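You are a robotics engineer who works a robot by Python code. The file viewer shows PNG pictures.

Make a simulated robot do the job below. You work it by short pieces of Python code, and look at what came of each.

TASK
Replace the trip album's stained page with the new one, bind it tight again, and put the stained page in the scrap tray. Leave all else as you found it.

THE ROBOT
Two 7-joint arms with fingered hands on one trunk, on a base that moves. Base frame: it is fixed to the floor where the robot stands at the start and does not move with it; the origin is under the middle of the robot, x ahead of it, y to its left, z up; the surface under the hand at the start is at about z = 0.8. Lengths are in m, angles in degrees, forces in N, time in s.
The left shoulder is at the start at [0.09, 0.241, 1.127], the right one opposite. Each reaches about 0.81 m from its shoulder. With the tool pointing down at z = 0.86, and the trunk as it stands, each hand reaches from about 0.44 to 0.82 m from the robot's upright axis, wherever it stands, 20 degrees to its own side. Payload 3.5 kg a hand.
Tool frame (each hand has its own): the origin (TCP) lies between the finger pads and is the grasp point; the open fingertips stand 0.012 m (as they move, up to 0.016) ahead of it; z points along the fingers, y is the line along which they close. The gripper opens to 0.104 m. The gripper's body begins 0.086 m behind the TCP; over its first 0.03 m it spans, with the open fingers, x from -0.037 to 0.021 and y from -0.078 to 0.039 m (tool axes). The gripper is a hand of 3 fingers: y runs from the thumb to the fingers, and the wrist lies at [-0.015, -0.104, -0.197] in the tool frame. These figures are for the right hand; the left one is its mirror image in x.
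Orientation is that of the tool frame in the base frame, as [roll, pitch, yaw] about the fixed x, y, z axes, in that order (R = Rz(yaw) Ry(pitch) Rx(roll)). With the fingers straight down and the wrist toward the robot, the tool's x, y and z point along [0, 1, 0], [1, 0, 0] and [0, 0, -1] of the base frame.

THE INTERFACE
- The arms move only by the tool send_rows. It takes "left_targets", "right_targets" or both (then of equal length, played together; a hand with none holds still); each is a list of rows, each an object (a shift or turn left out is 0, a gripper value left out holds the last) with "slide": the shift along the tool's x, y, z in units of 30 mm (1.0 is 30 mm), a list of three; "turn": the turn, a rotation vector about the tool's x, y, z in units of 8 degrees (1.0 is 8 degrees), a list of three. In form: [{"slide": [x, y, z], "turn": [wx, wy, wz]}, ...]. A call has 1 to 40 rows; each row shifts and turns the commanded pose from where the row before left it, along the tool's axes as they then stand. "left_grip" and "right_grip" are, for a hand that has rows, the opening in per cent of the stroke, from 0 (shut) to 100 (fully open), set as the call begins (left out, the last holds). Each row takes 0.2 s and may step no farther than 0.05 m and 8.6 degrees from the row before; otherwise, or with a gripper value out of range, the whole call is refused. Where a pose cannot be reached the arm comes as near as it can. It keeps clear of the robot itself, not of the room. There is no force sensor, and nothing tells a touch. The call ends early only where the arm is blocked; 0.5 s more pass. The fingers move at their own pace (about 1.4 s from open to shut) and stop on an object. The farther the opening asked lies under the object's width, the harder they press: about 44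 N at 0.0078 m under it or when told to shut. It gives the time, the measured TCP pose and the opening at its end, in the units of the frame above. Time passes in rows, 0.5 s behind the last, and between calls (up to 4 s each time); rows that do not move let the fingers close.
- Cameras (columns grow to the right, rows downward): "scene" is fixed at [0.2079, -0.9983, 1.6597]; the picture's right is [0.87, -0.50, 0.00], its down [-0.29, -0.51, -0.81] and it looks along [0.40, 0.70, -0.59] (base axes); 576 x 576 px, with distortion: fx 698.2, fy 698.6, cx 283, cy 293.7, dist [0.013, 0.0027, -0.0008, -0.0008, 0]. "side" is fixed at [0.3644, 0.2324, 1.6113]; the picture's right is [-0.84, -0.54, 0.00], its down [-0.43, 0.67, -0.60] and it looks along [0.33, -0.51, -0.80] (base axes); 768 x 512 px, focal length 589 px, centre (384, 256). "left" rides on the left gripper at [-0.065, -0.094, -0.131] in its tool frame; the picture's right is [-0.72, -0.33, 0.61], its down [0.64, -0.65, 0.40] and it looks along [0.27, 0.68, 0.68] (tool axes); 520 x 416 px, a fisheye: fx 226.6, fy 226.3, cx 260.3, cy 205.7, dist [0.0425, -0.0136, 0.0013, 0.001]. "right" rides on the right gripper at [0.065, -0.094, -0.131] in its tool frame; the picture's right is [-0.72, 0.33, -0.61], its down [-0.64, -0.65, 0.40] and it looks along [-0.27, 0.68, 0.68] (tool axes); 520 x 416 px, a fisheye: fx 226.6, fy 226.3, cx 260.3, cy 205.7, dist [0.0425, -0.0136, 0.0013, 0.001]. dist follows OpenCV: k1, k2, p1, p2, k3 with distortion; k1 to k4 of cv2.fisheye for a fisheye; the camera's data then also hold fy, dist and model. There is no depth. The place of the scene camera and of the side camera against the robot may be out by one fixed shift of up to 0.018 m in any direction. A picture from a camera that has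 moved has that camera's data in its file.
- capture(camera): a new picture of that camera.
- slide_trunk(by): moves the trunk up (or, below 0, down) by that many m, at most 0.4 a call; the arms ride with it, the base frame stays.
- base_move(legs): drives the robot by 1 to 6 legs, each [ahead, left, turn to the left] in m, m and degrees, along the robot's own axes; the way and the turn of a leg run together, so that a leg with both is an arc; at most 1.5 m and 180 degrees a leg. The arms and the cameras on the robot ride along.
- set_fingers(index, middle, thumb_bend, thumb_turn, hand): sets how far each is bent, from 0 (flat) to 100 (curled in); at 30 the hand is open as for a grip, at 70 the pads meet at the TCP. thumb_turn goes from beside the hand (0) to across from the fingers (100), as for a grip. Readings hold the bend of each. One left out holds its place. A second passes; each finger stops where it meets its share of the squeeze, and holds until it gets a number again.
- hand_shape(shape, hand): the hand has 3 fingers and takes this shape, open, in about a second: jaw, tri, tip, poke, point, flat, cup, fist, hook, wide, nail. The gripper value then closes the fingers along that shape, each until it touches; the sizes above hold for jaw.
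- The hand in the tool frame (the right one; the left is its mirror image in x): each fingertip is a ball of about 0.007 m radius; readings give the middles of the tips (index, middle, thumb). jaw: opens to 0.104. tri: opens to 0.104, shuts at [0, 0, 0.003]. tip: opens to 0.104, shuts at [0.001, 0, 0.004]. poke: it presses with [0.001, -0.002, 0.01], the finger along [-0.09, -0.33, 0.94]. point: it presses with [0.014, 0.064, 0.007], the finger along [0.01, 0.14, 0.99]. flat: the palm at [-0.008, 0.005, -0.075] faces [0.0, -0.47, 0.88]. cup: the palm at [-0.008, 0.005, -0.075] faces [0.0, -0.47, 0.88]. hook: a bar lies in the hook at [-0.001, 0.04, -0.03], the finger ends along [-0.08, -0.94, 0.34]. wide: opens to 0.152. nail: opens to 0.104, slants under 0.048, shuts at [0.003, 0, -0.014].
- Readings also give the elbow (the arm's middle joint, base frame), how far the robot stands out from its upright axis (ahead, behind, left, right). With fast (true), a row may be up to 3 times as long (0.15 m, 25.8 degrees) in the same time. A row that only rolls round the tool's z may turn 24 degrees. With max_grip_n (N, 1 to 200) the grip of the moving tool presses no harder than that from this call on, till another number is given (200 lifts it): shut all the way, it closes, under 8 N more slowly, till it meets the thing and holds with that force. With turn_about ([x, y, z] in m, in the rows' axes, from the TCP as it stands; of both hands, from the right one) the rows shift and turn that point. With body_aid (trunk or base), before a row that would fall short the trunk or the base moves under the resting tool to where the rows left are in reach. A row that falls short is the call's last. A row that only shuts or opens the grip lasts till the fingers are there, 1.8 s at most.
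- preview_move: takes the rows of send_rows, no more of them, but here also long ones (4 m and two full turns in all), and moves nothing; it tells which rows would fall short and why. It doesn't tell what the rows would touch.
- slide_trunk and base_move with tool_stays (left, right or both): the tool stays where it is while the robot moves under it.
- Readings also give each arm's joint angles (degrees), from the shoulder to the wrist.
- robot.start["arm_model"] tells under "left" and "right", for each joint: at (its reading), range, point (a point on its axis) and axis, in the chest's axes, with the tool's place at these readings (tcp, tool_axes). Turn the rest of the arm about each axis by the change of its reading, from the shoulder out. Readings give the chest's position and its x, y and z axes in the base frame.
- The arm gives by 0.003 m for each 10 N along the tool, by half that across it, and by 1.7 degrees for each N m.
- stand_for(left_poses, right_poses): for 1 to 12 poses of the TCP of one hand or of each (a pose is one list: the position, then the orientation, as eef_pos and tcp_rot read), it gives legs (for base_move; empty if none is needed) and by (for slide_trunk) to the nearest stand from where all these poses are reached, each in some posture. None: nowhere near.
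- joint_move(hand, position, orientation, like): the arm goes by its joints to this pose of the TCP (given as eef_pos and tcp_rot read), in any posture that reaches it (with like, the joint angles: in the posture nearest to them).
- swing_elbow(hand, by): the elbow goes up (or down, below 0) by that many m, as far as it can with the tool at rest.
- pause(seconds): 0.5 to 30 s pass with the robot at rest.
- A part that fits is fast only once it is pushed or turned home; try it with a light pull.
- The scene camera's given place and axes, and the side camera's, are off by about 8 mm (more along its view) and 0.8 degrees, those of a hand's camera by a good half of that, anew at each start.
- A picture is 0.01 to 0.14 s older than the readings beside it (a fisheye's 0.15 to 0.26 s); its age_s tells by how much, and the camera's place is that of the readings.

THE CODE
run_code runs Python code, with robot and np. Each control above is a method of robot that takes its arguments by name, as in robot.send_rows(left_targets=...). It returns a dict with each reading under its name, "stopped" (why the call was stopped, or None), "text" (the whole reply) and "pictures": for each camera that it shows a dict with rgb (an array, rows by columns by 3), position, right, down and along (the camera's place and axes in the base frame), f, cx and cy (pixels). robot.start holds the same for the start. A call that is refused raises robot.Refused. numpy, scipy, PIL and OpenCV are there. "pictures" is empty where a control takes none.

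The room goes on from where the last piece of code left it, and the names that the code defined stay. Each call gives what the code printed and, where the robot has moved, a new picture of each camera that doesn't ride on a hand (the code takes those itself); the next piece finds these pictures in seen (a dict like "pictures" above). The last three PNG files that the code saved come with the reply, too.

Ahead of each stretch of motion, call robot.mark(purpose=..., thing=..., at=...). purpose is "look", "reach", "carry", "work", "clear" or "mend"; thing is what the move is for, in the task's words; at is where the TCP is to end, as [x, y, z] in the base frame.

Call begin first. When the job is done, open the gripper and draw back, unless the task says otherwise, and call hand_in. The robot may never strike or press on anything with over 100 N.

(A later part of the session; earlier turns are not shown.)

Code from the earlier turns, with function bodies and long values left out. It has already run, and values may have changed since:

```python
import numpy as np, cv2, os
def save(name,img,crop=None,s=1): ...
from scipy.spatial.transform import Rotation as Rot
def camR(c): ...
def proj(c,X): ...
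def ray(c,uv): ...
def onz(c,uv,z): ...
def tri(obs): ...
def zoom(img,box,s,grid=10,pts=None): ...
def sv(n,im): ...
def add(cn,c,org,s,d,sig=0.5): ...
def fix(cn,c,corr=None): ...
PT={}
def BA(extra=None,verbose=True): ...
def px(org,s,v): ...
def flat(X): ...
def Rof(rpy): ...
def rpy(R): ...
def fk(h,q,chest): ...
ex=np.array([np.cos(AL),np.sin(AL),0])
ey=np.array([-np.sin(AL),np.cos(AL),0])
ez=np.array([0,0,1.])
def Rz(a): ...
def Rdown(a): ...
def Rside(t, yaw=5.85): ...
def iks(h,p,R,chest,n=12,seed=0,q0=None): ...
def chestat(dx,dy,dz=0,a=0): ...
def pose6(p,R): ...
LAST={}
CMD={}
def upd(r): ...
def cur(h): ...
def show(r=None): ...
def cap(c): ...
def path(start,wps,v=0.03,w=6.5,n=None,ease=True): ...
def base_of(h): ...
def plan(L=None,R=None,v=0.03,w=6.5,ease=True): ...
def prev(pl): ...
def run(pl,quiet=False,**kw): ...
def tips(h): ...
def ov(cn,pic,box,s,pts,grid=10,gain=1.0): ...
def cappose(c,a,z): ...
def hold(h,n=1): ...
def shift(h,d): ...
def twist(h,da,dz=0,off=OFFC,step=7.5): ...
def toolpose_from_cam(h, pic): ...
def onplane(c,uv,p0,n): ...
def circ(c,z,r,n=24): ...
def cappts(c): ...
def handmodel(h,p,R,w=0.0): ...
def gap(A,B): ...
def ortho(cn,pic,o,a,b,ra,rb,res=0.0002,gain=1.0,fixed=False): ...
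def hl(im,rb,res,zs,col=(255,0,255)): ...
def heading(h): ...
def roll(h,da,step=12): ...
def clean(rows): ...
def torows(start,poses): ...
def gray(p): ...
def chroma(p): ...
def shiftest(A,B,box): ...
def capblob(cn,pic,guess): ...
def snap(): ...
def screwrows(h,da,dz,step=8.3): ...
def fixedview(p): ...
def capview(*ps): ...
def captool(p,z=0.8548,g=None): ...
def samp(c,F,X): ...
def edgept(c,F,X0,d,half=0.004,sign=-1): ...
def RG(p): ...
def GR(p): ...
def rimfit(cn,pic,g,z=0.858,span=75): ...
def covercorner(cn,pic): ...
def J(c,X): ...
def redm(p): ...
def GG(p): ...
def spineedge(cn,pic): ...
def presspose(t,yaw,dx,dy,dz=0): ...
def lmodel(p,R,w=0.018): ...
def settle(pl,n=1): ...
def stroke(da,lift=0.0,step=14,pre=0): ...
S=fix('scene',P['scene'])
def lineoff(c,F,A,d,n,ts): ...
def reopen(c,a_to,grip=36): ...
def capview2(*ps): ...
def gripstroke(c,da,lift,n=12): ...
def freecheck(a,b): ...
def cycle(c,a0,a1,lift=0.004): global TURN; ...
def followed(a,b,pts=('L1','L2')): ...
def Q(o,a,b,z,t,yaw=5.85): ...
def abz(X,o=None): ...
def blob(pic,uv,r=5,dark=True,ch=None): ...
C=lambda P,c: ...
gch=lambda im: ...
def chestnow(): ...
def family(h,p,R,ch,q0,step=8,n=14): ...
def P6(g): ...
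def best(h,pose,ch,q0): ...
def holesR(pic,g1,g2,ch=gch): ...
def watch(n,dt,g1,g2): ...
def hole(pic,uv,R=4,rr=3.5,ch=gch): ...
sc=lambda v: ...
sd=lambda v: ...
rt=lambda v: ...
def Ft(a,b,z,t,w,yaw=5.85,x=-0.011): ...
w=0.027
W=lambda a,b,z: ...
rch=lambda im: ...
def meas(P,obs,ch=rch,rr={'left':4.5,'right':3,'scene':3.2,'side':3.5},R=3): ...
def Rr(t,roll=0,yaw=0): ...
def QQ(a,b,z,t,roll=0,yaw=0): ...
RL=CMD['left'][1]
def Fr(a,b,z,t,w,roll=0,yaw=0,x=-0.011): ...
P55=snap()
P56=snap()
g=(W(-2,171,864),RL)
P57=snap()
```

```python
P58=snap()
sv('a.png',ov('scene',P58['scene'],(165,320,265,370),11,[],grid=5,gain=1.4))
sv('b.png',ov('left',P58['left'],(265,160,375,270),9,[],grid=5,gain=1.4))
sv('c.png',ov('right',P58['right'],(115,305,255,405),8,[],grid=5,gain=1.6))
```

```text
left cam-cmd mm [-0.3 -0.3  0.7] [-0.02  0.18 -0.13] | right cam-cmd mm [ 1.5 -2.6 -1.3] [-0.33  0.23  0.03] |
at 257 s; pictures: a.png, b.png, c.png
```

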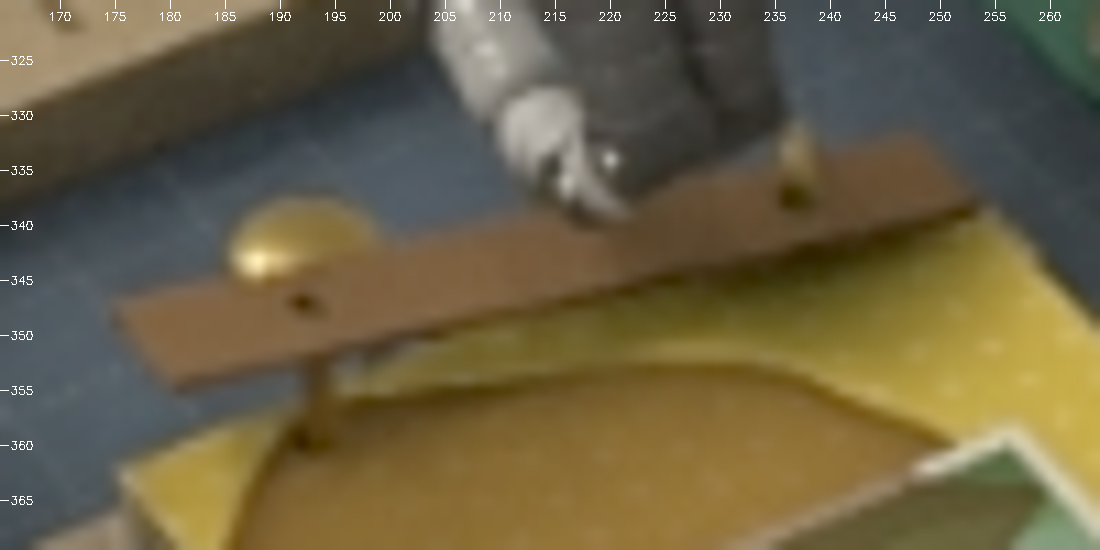

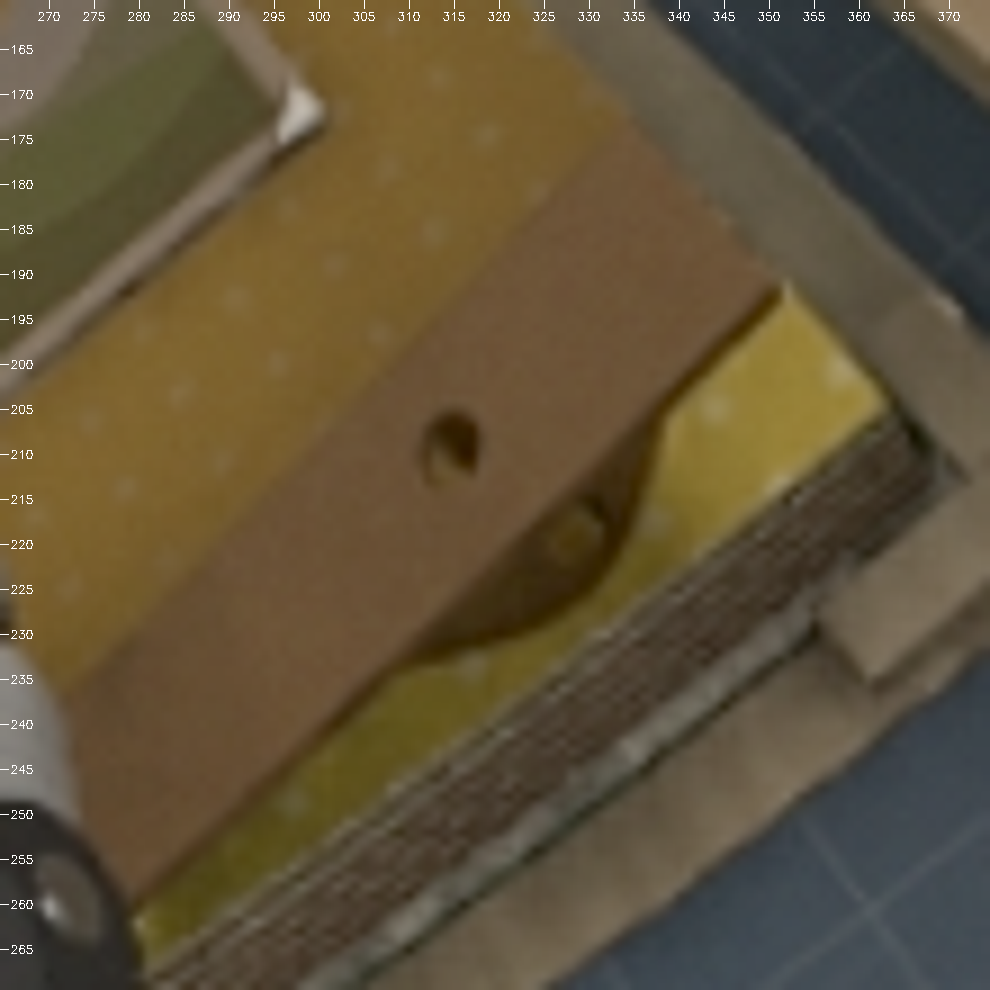

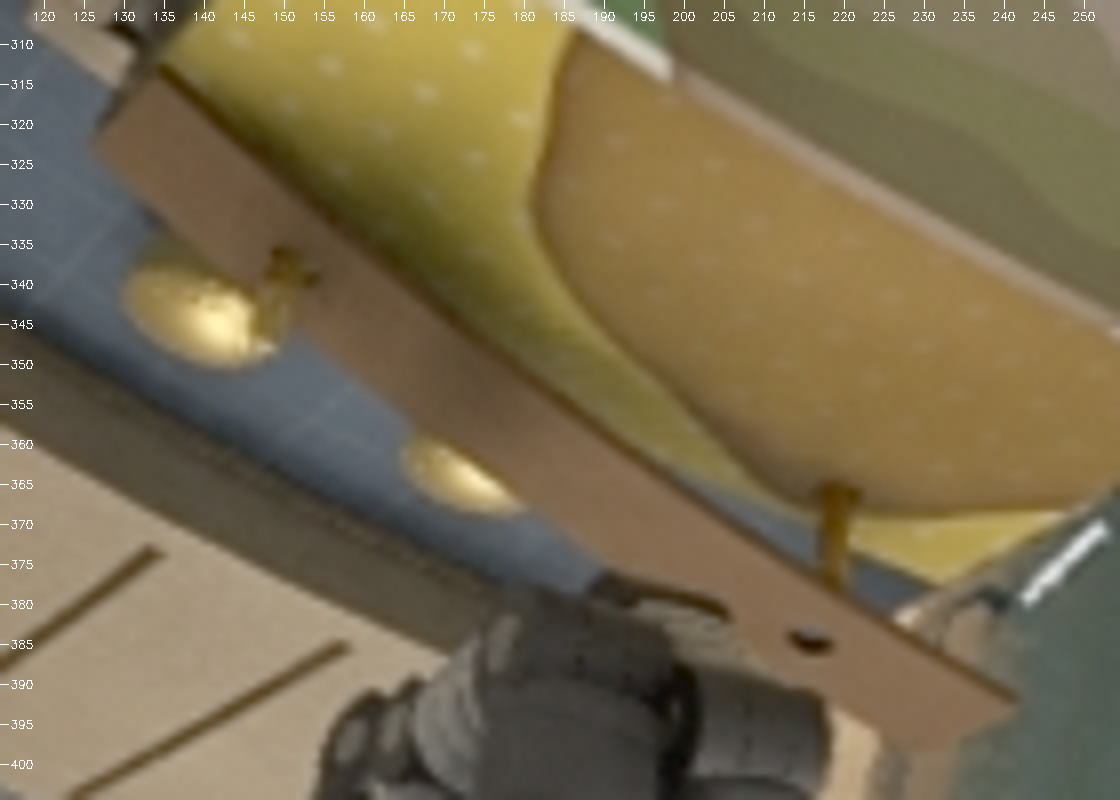

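```python
sc=lambda v:(C(P58,'scene'),px((165,320),11,v)); lf=lambda v:(C(P58,'left'),px((265,160),9,v)); rt=lambda v:(C(P58,'right'),px((115,305),8,v))
T={'hN':[sc((304,302)),lf((450,447)),rt((810,641))],'near-spine':[sc((112,302)),lf((778,283)),rt((922,762))],'near-fore':[sc((175,385)),lf((632,118)),rt((1020,708))],
'far-spine':[sc((912,132)),rt((92,152))],'far-fore':[sc((978,200)),rt((158,72))],'hF':[sc((795,200)),rt((292,268))],'postNbase':[sc((316,440)),lf((578,530)),rt((840,494))]}
for k,o in T.items():
    X,res=tri(o); print(k,abz(X),res)
```

```text
hN [[-46.1 173.  856.7]] [[-0.2, -0.1], [-0.1, -0.5], [-0.2, -0.4]]
near-spine [[-75.  184.5 863. ]] [[-0.7, -0.4], [-1.0, -1.4], [-0.7, -1.1]]
near-fore [[-75.5 162.2 861.8]] [[-0.7, -0.3], [-0.9, -0.9], [-0.5, -1.0]]
far-spine [[ 71.8 178.4 834.2]] [[-0.0, -0.3], [0.3, -0.3]]
far-fore [[ 72.  158.  832.8]] [[-0.0, -0.1], [0.1, -0.1]]
hF [[ 43.  169.  839.6]] [[-0.1, -0.4], [0.5, -0.5]]
postNbase [[-48.1 170.6 829.9]] [[-0.6, -0.1], [-0.5, -1.0], [-0.8, -0.6]]
at 257 s; pictures: none, as the robot has not moved
```

```python
RV=lambda ax,d: Rot.from_rotvec(np.array(ax)*np.radians(d)).as_matrix()
Rs=Rz(-1.5)@RV(ey,11)@RV(ex,-3.5)@RL
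tm=np.array([-0.003,-0.0006,-0.0145])
ctr=W(-1.9,170.6,849.3)
g=(ctr-Rs@tm-np.array([0.0006,0.0003,0]),Rs)
robot.mark(purpose='mend',thing='spacer on the stained page',at=g[0].tolist())
pl=plan(L=[(g[0]+np.array([0.003,0,0.022]),Rs),g],v=0.008,w=4)
r=run(pl,left_grip=30)
print(abz(tips('left')))
r=run({'left':[g]*3},left_grip=0,max_grip_n=8)
P59=snap()
print(abz(tips('left')),P59['tips']['left'])
sv('a.png',ov('left',P59['left'],(200,140,360,300),6,[],grid=10,gain=1.3))
sv('b.png',zoom(P59['scene']['rgb'],(165,310,275,400),9))
sv('c.png',ov('right',P59['right'],(115,305,255,405),8,[],grid=5,gain=1.6))
```

```text
left pos [ 0.5588 -0.124   0.8342] err mm [-0.1 -0.6 -0.4] deg [-0.   0.2 -0.1] w 0.0308 bend [70.0, 93.0, 50.0, 100.0] q [126  17 -90 111 112 -48   3]
[[ -1.2 146.4 849.4]
 [ 15.5 174.4 878.4]
 [ -1.3 192.8 848. ]]
left pos [ 0.5589 -0.124   0.8343] err mm [ 0.  -0.6 -0.3] deg [-0.   0.2 -0.1] w 0.0 bend [77.0, 96.0, 50.0, 100.0] q [126  17 -90 111 112 -48   3]
left cam-cmd mm [2.2 1.2 0.7] [ 0.11  0.18 -0.13] | right cam-cmd mm [ 1.5 -2.6 -1.2] [-0.34  0.23  0.03] | 
[[ -7.1 166.3 849. ]
 [ 16.  174.  882.6]
 [ -2.3 176.  849.5]] [[-0.0074  0.0029 -0.0134]
 [ 0.0085 -0.0032 -0.0512]
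 [-0.003  -0.0068 -0.0153]]
at 261 s; pictures: scene, side, a.png, b.png, c.png
```

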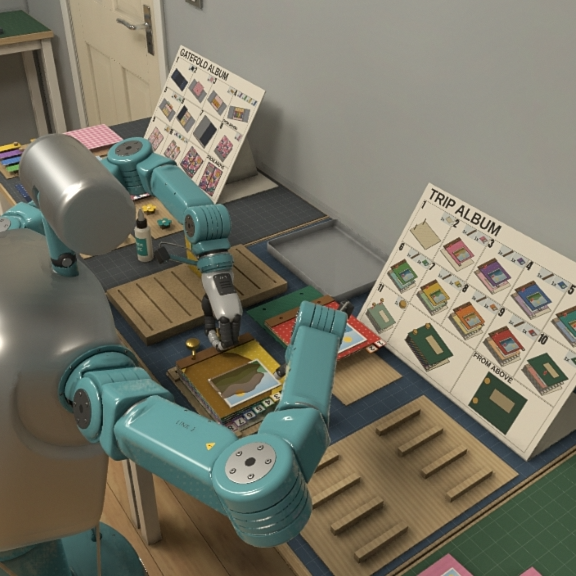

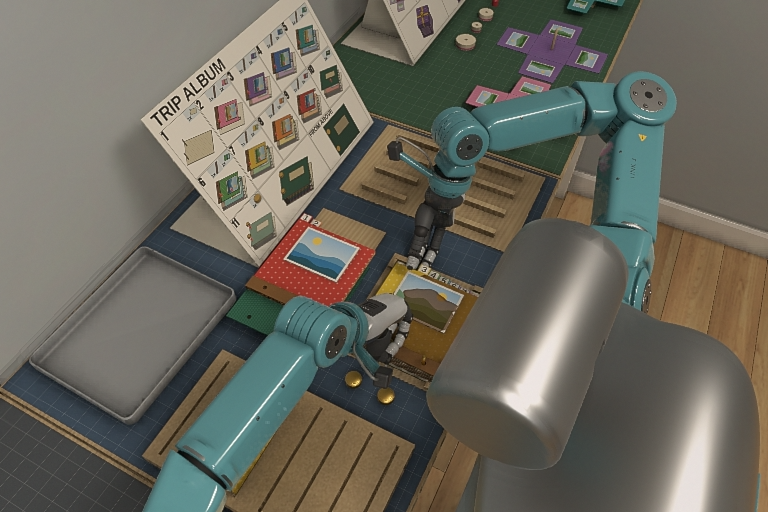

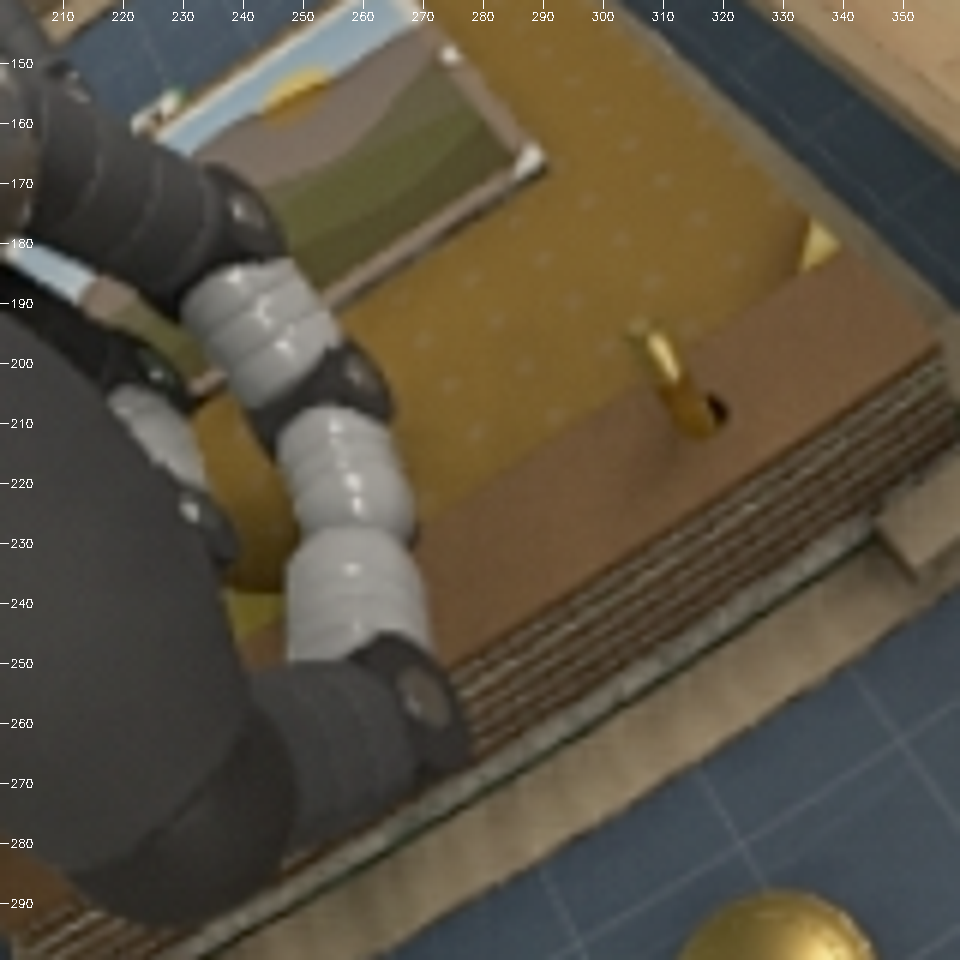

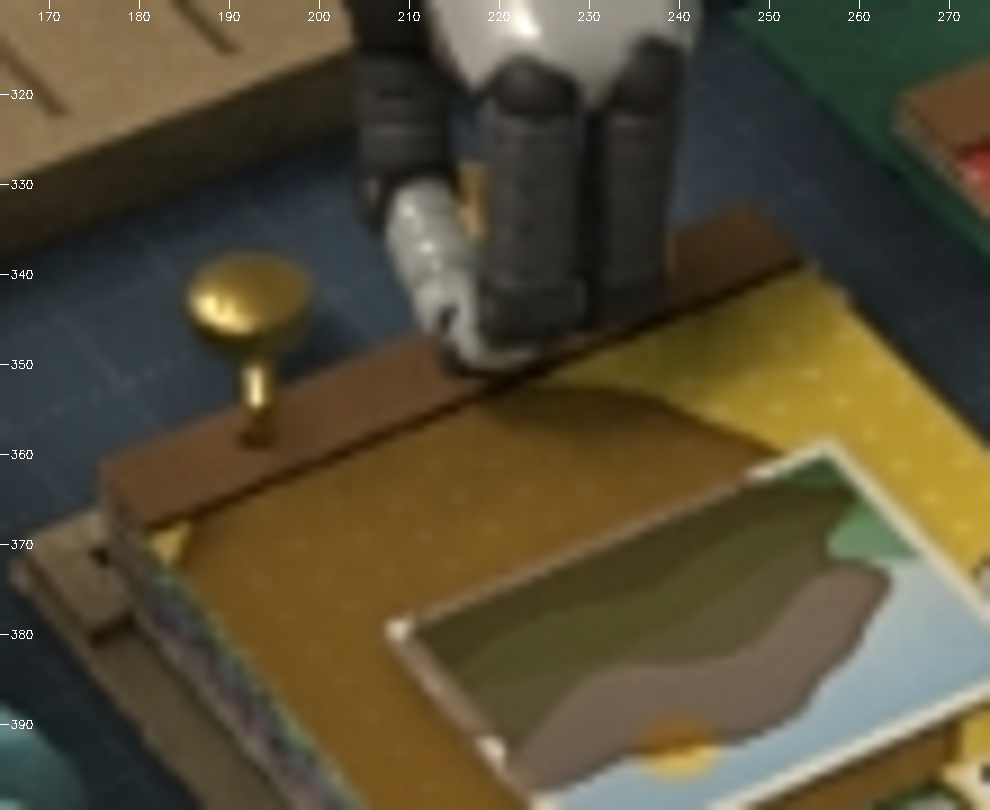

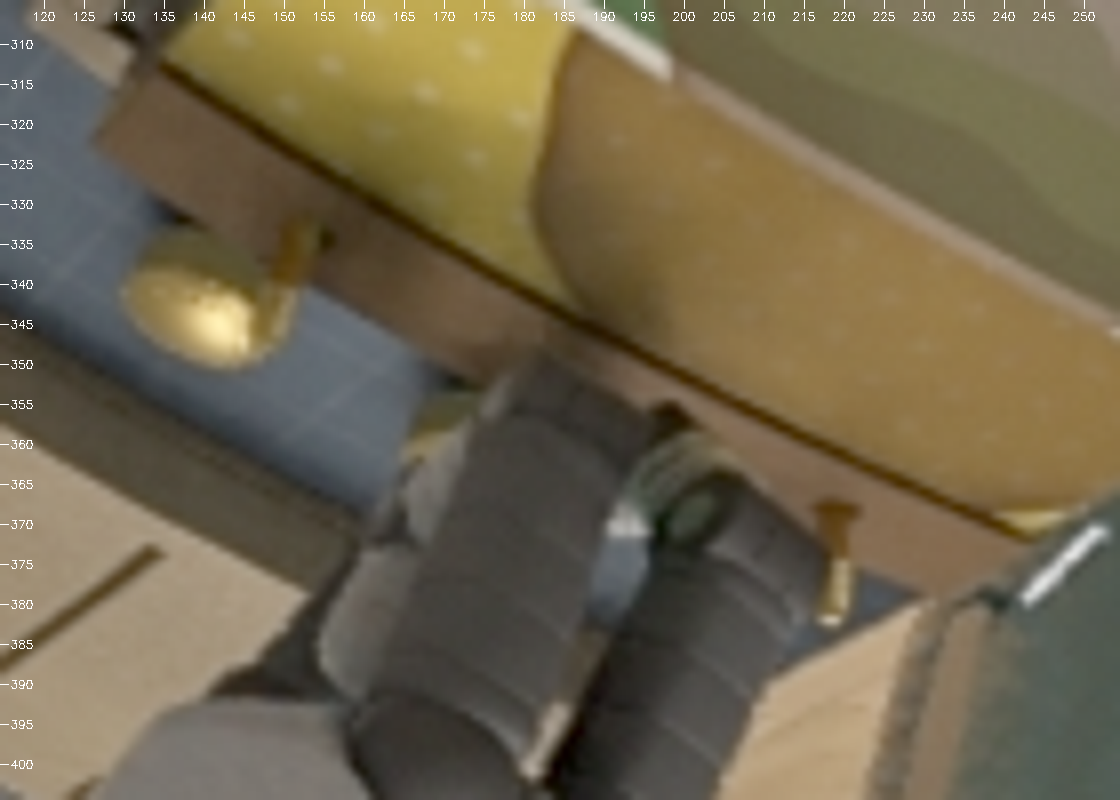

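```python
Rs=RV(ex,-2.2)@RL
ctr=W(-2.0,170.3,837.0)
g=(ctr-Rs@tm-np.array([0.0006,0.0,0]),Rs)
robot.mark(purpose='mend',thing='spacer on the stained page',at=g[0].tolist())
p0,R0=CMD['left']
pl=plan(L=[(g[0]+np.array([0,0,0.010]),Rs),g],v=0.004,w=4)
r=run(settle(pl,1),left_grip=30)
print(abz(tips('left')))
P60=snap()
sv('c.png',ov('left',P60['left'],(200,160,340,300),7,[],grid=10,gain=1.3))
r=run({'left':[g]*3},left_grip=0,max_grip_n=7)
P61=snap()
print(abz(tips('left')),P61['tips']['left'])
sv('a.png',ov('left',P61['left'],(200,160,340,300),7,[],grid=10,gain=1.3))
sv('b.png',np.vstack([zoom(P61['scene']['rgb'],(165,320,275,375),9),ov('right',P61['right'],(125,315,235,385),9,[],grid=5,gain=1.6)]))
```

```text
left pos [ 0.5615 -0.1217  0.8216] err mm [-0.1  1.  -0.9] deg [-0.   0.4 -0.2] w 0.0306 bend [70.0, 93.0, 50.0, 100.0] q [132  16 -95 118  97 -44  14]
[[ -1.4 147.3 836.6]
 [  9.2 175.3 870.3]
 [  0.1 194.4 835.6]]
left cam-cmd mm [ 0.6 -0.4  0.3] [ 0.02  0.35 -0.29] | right cam-cmd mm [ 1.5 -2.6 -1.2] [-0.34  0.23  0.03] | 
left pos [ 0.5625 -0.1227  0.8229] err mm [0.9 0.  0.4] deg [-0.1  0.4 -0.2] w 0.0159 bend [73.0, 99.0, 50.0, 100.0] q [132  16 -95 118  98 -44  14]
left cam-cmd mm [0.4 0.1 1.3] [-0.07  0.45 -0.23] | right cam-cmd mm [ 1.5 -2.6 -1.2] [-0.33  0.23  0.03] | 
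[[ -2.1 155.3 836.3]
 [ 10.2 174.2 878. ]
 [ -2.2 187.4 836.2]] [[-0.0034  0.0144 -0.0128]
 [ 0.0085 -0.0029 -0.0553]
 [-0.0037 -0.0177 -0.014 ]]
at 264 s; pictures: scene, side, c.png, a.png, b.png
```

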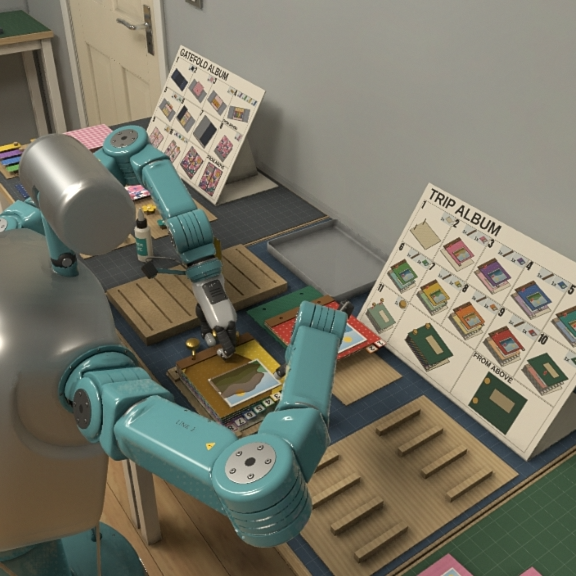

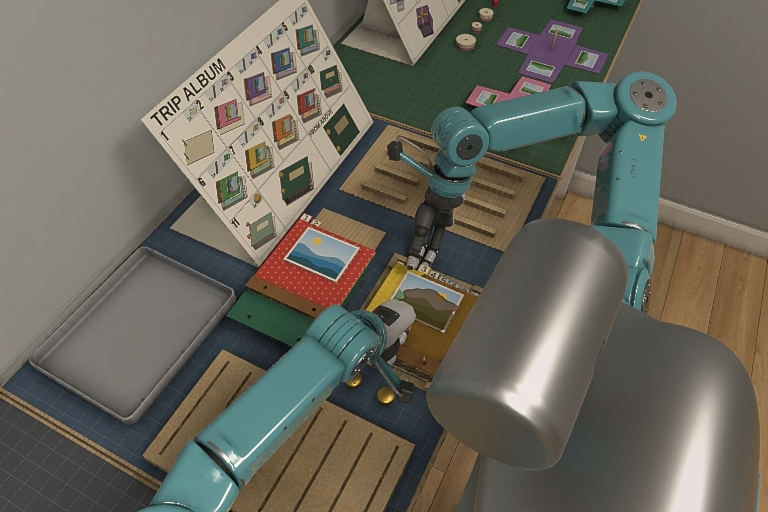

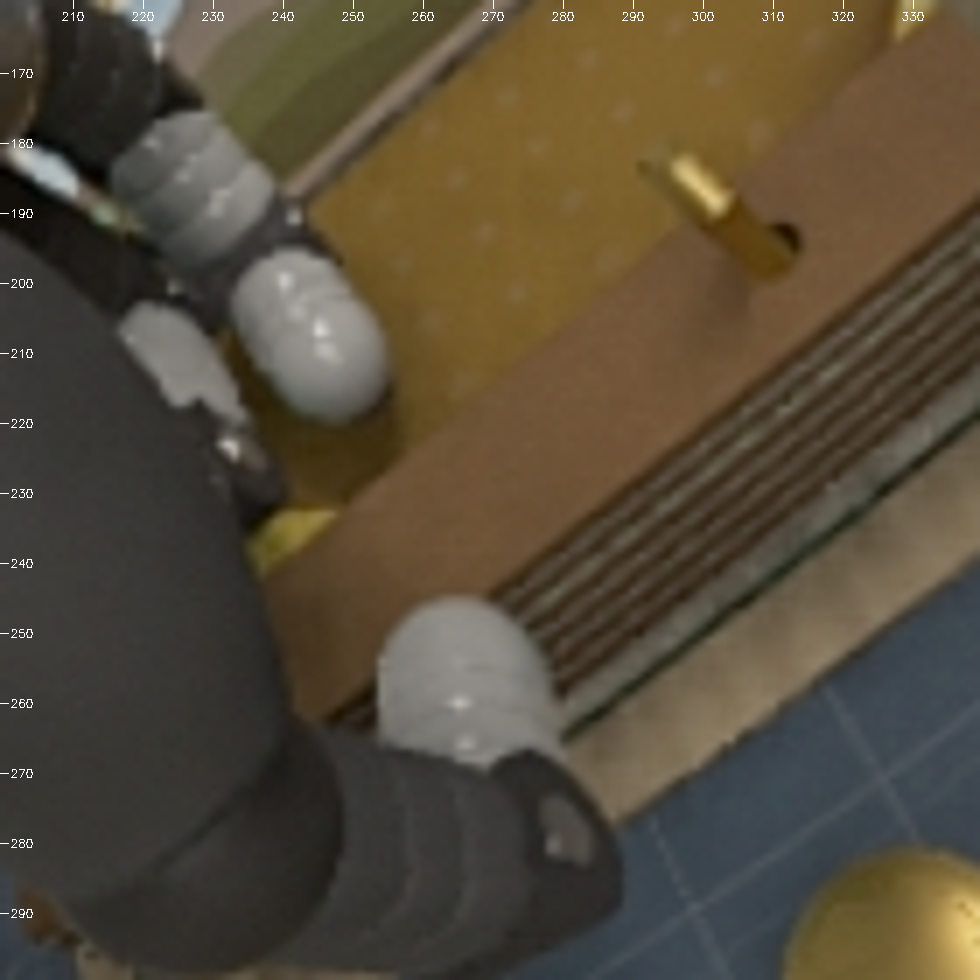

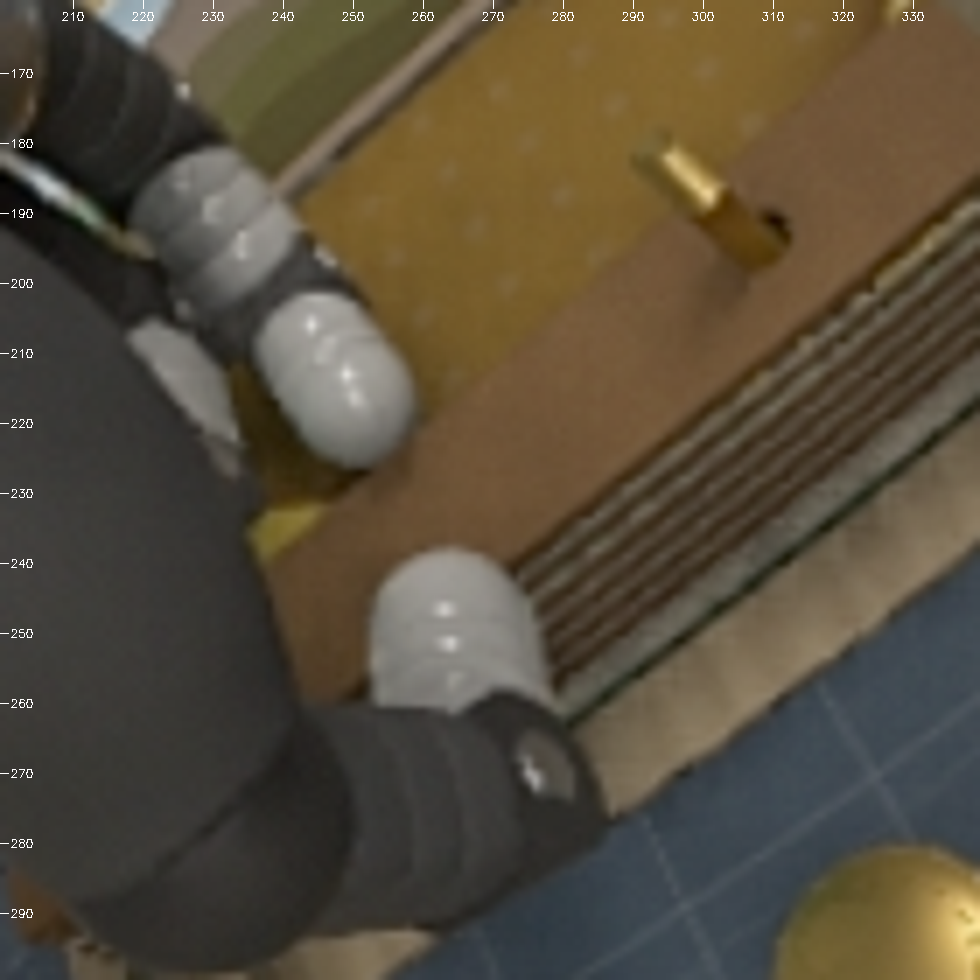

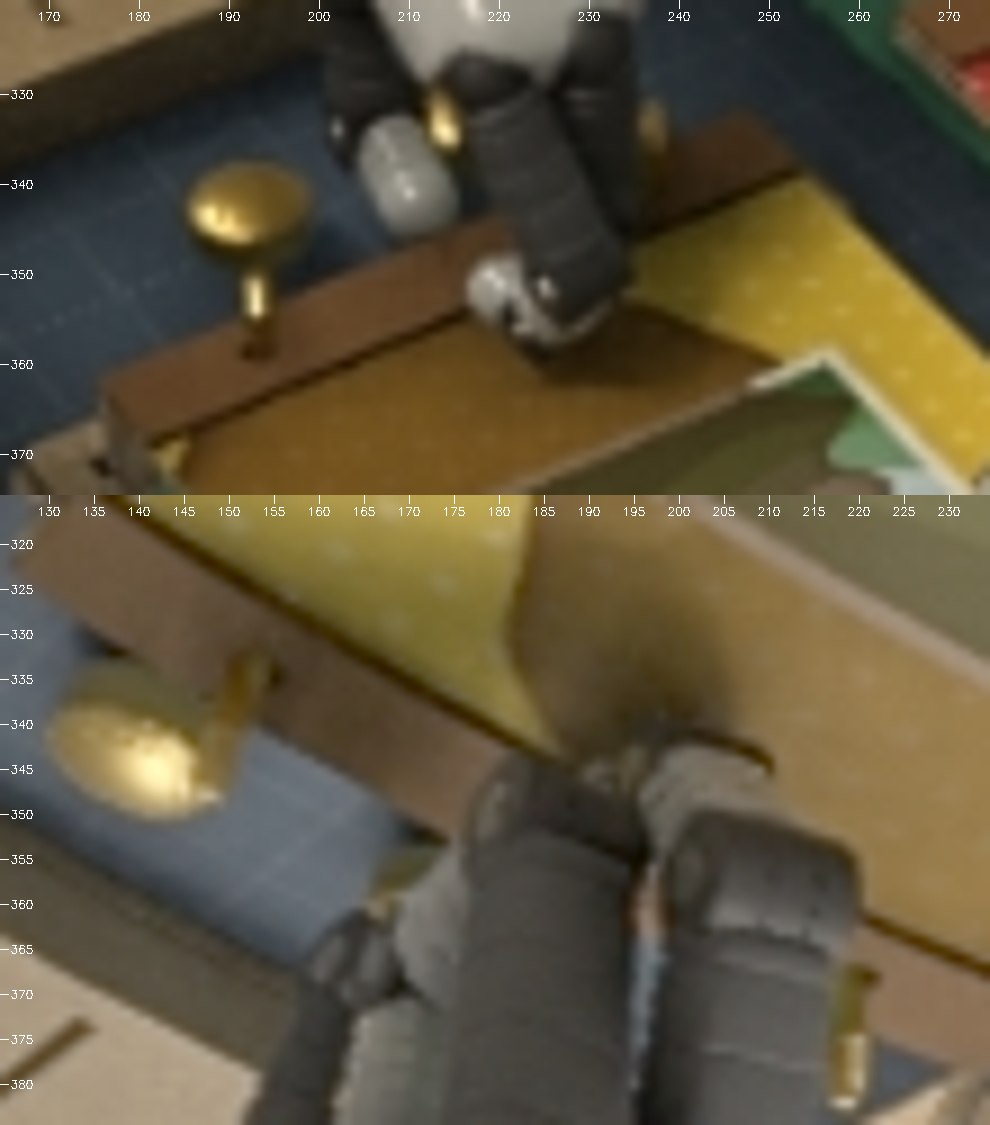

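```python
p0,R0=CMD['left']
g=(p0+0.0013*ex+0.008*ez,R0)
robot.mark(purpose='carry',thing='spacer on the stained page',at=g[0].tolist())
r=run({'left':[(p0+0.0013*ex+0.002*ez,R0),(p0+0.0013*ex+0.005*ez,R0),g,g]})
P62=snap()
print(abz(tips('left')),P62['tips']['left'])
sv('a.png',ov('left',P62['left'],(200,160,340,300),7,[],grid=10,gain=1.3))
sv('b.png',np.vstack([zoom(P62['scene']['rgb'],(165,320,275,375),9),ov('right',P62['right'],(125,315,235,385),9,[],grid=5,gain=1.6)]))
```

```text
left pos [ 0.5643 -0.1225  0.8302] err mm [ 1.4  0.1 -0.3] deg [-0.   0.4 -0.2] w 0.0161 bend [73.0, 100.0, 50.0, 100.0] q [134  16 -95 117 100 -44  13]
left cam-cmd mm [ 0.   1.7 -0.6] [ 0.    0.33 -0.16] | right cam-cmd mm [ 1.4 -2.8 -1.3] [-0.35  0.23  0.02] | 
[[ -0.3 155.3 843.6]
 [ 11.1 173.9 888.3]
 [ -0.4 187.4 843.5]] [[-0.0034  0.0144 -0.0128]
 [ 0.0076 -0.0025 -0.0583]
 [-0.0037 -0.0177 -0.014 ]]
at 265 s; pictures: scene, side, a.png, b.png
```

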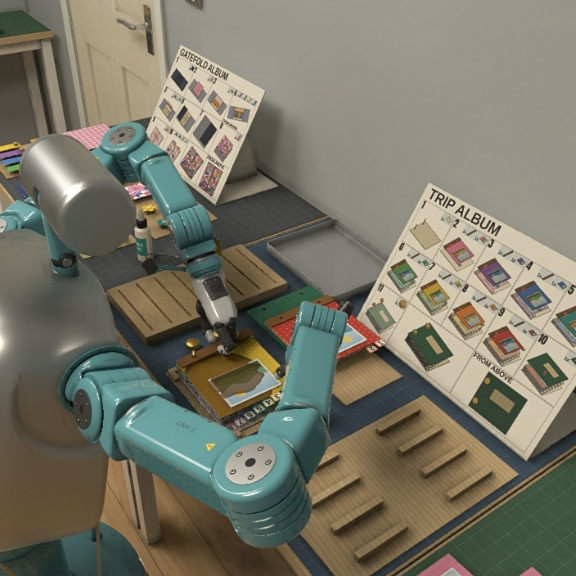

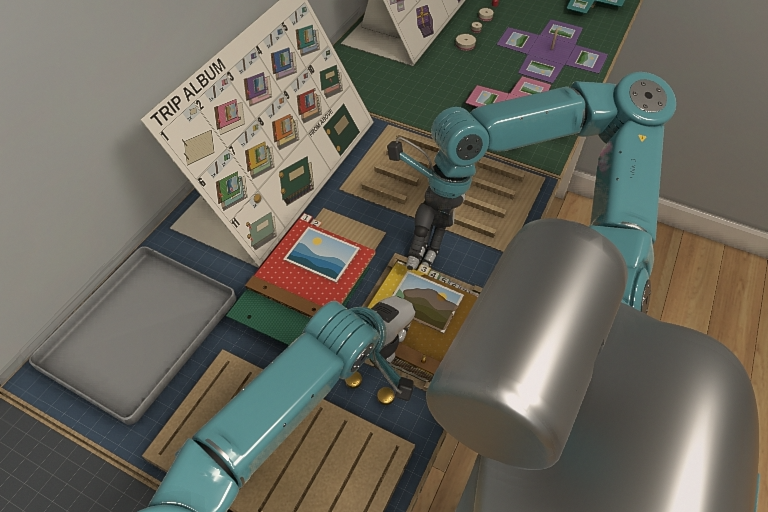

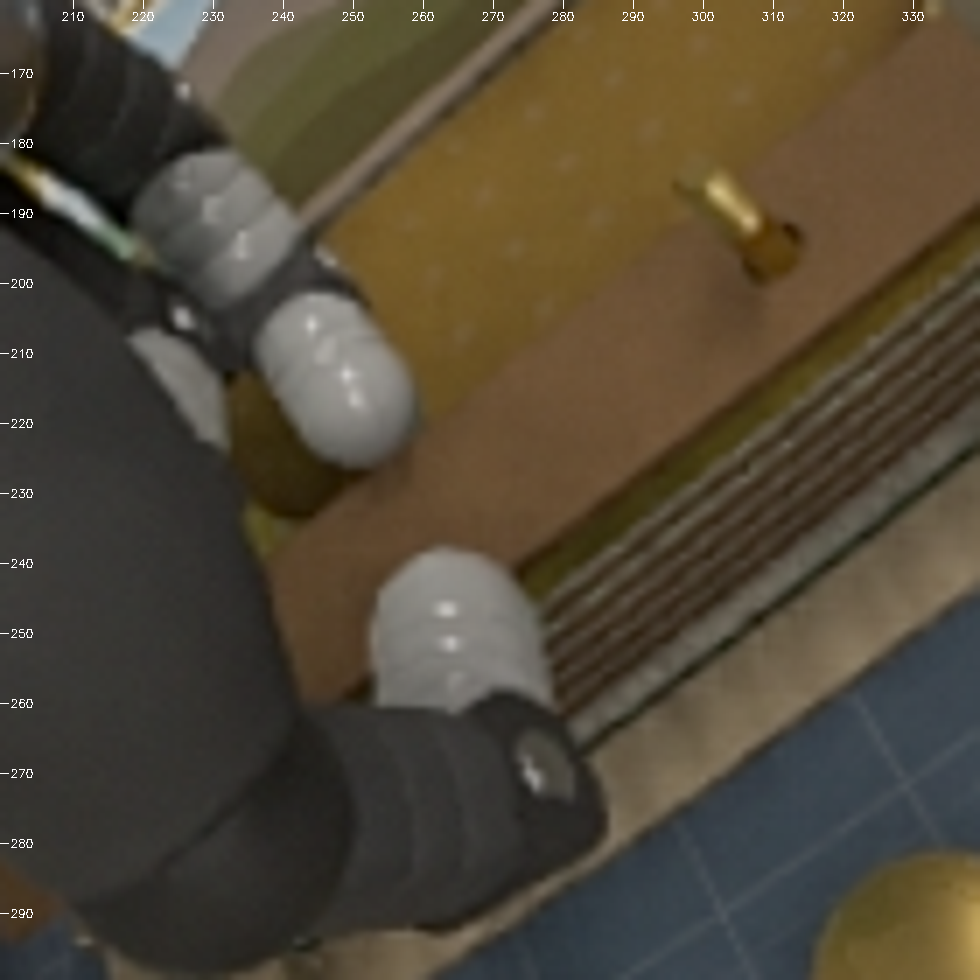

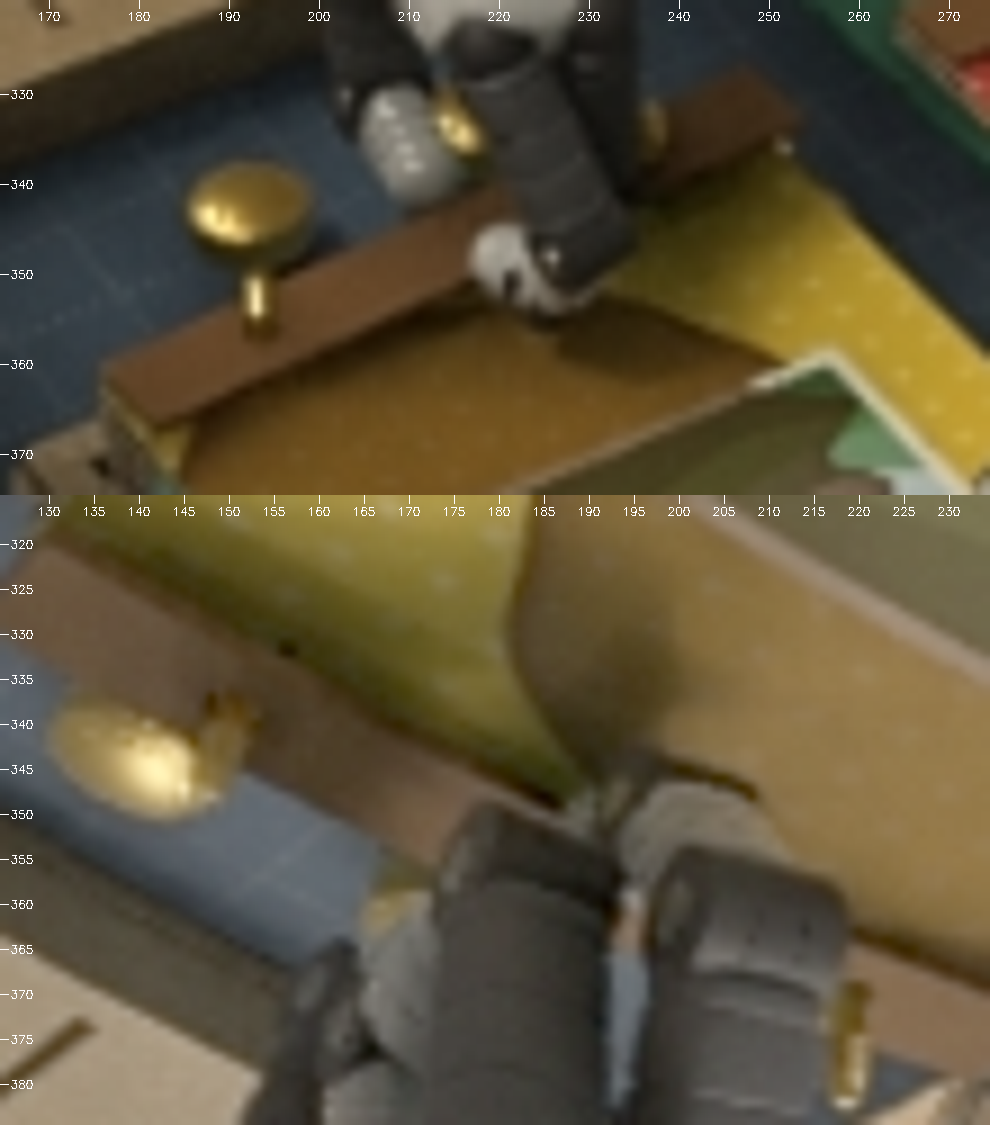

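```python
def about(pose,tp,Rw,d):
    p,R=pose; c=p+R@tp; R2=Rw@R; return (c+np.array(d)-R2@tp,R2)
g=about(CMD['left'],tm+[0,0,0.005],RV(ey,2.7),0.008*ez)
robot.mark(purpose='carry',thing='spacer on the stained page',at=g[0].tolist())
r=run(settle(plan(L=[g],v=0.003,ease=False),1),max_grip_n=9)
P63=snap()
print(abz(tips('left')),P63['tips']['left'])
sv('a.png',ov('left',P63['left'],(200,160,340,300),7,[],grid=10,gain=1.3))
sv('b.png',np.vstack([zoom(P63['scene']['rgb'],(165,320,275,375),9),ov('right',P63['right'],(125,315,235,385),9,[],grid=5,gain=1.6)]))
```

```text
left pos [ 0.5625 -0.1221  0.8395] err mm [0.  0.6 1.1] deg [ 0.4  0.2 -0.5] w 0.0148 bend [73.0, 100.0, 50.0, 100.0] q [133  16 -93 115 104 -46  10]
left cam-cmd mm [ 0.8 -0.3  0.9] [ 0.23  0.23 -0.31] | right cam-cmd mm [ 1.5 -2.7 -1.2] [-0.33  0.23  0.03] | 
[[ -1.5 155.8 852.9]
 [ 11.9 174.  897.2]
 [ -1.5 187.9 853.1]] [[-0.0034  0.0144 -0.0128]
 [ 0.0076 -0.0025 -0.0583]
 [-0.0037 -0.0177 -0.014 ]]
at 266 s; pictures: scene, side, a.png, b.png
```

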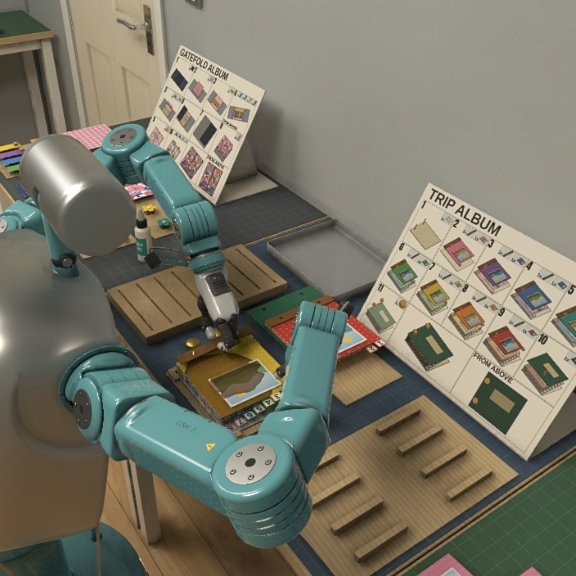

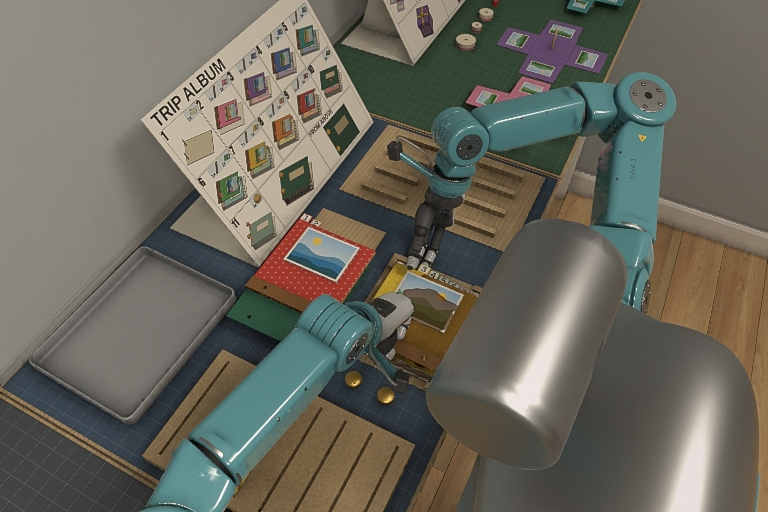

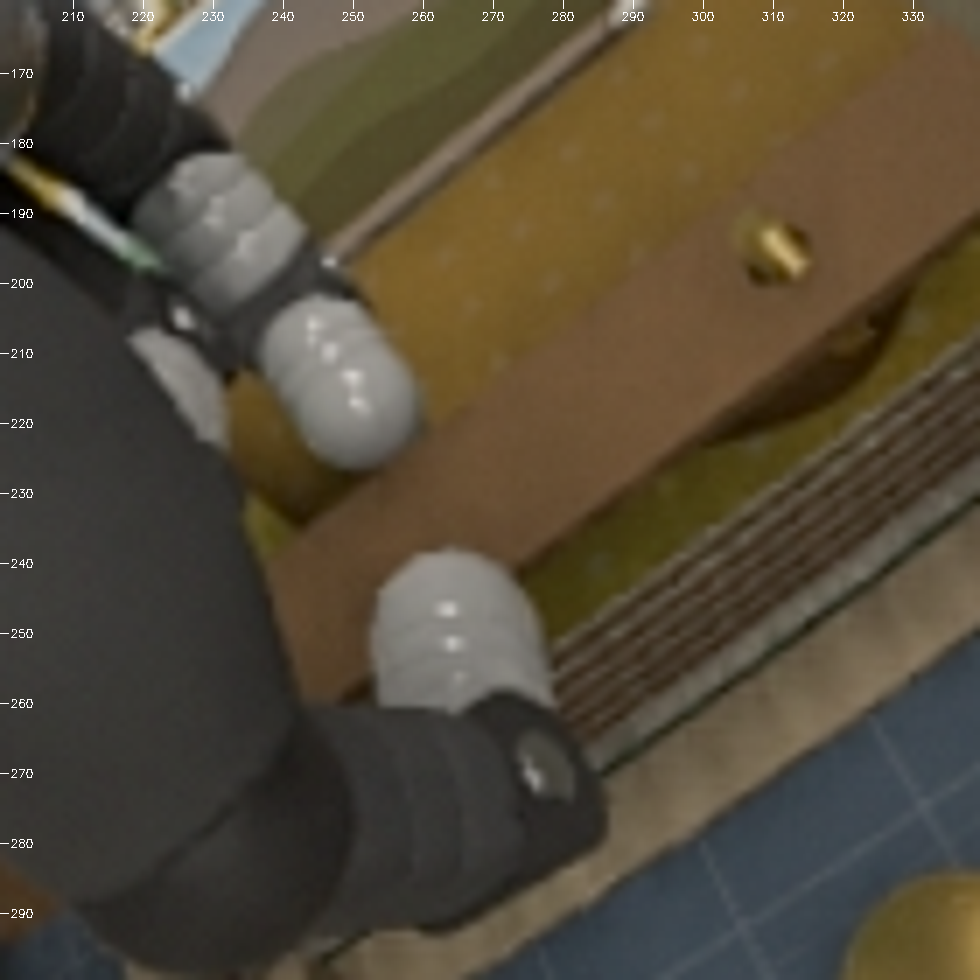

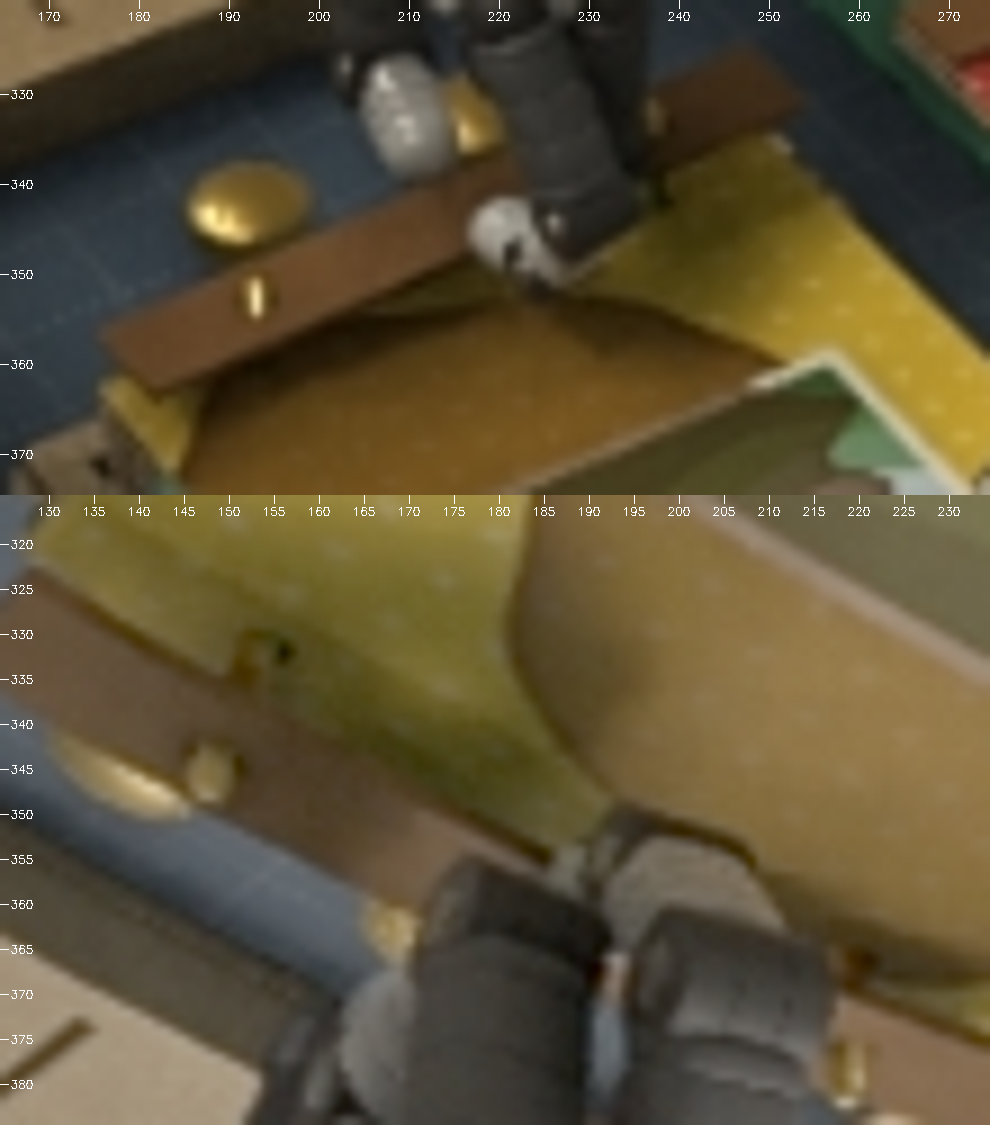

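```python
SPpose=CMD['left']
g=(SPpose[0]+0.02*ez,SPpose[1])
robot.mark(purpose='carry',thing='spacer on the stained page',at=g[0].tolist())
r=run(settle(plan(L=[g],v=0.006),1))
P64=snap()
sv('a.png',ov('left',P64['left'],(200,160,360,300),6,[],grid=10,gain=1.3))
print('slots',abz([PT[k] for k in('s1L','s1R','s8L','s8R','pTL','pTR','pBR','pBL','bNL','bNR','bFR','bFL')]))
for uv in[(146,259),(91,248),(121,238)]: print(np.round(onz(S,np.array(uv,float),0.803),3))
ch=chestnow(); qR=np.array(LAST['right_joint angles']); qL=np.array(LAST['left_joint angles'])
RD=Rdown(5.85)
def track(h,poses,ch,q):
    out=[]
    for g_ in poses:
        k=max(family(h,*g_,ch,q,step=10,n=4),key=lambda x:x[1]); q=k[0]; out.append(k); print(h,abz(g_[0])[0],np.round(q).astype(int),round(k[1]),np.round(k[2],2))
    return out
tr=track('right',[QQ(0,30,890,3),QQ(60,120,980,45),(W(140,250,1010),Rdown(-45)),(W(174,373,990),RD),(W(174,373,950),RD),(W(92,373,950),RD),(W(92,373,990),RD)],ch,qR)
for c in[(W(-20,480,880),Rdown(-84)),(W(0,520,880),Rdown(-84)),(W(-20,480,880),Rdown(-50))]:
    track('left',[c],ch,qL); print([round(gap(handmodel('left',*c),handmodel('right',W(a,373,z),RD)),3) for a,z in[(92,950),(92,990),(174,950)]])
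```

```text
left pos [ 0.5639 -0.1217  0.8574] err mm [ 1.4  1.  -1. ] deg [ 0.3  0.2 -0.3] w 0.0148 bend [73.0, 100.0, 50.0, 100.0] q [134  16 -90 114 107 -48   9]
left cam-cmd mm [1.7 0.5 2.2] [ 0.23  0.2  -0.25] | right cam-cmd mm [ 1.6 -2.7 -1.2] [-0.33  0.23  0.03] | 
slots [[-66.9 450.6 821.7]
 [-65.9 295.  822.5]
 [214.6 451.  821.6]
 [214.5 295.4 821.1]
 [ 89.2 448.3 963.1]
 [ 89.3 298.4 963.2]
 [ 93.9 295.7 821.1]
 [ 91.9 449.2 826.1]
 [-86.8 462.9 821.7]
 [-85.4 281.8 821.4]
 [234.3 282.2 821. ]
 [234.7 463.  821.5]]
[0.563 0.26  0.803]
[0.469 0.36  0.803]
[0.542 0.37  0.803]
right [ -0.  30. 890.] [ 29  61  27 130 126 -98 141] 14 [ 0.4  -0.56  0.82]
right [ 60. 120. 980.] [ 138   46  -70  111  124 -109  167] 5 [ 0.56 -0.47  1.05]
right [ 140.  250. 1010.] [ 161    0 -100   77  105 -109  113] 6 [ 0.54 -0.24  1.17]
right [174. 373. 990.] [149  -8 -88  67  88 -92  75] 15 [ 0.56 -0.2   1.12]
right [174. 373. 950.] [146  -7 -90  74  85 -89  81] 16 [ 0.58 -0.2   1.11]
right [ 92. 373. 950.] [150  -5 -86  90  89 -94  95] 18 [ 0.57 -0.21  1.13]
right [ 92. 373. 990.] [153  -6 -84  84  92 -96  90] 17 [ 0.55 -0.21  1.14]
left [-20. 480. 880.] [ 155   80 -104  136  131  -71  -27] 8 [0.32 0.48 1.  ]
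[np.float64(0.062), np.float64(0.08), np.float64(0.09)]
left [  0. 520. 880.] [ 154   84 -104  129  132  -77  -36] 15 [0.3  0.49 0.99]
[np.float64(0.089), np.float64(0.114), np.float64(0.099)]
left [-20. 480. 880.] [ 172   85 -113  147  113  -69   16] -3 [0.29 0.49 0.99]
[np.float64(0.064), np.float64(0.082), np.float64(0.097)]
at 268 s; pictures: scene, side, a.png
```

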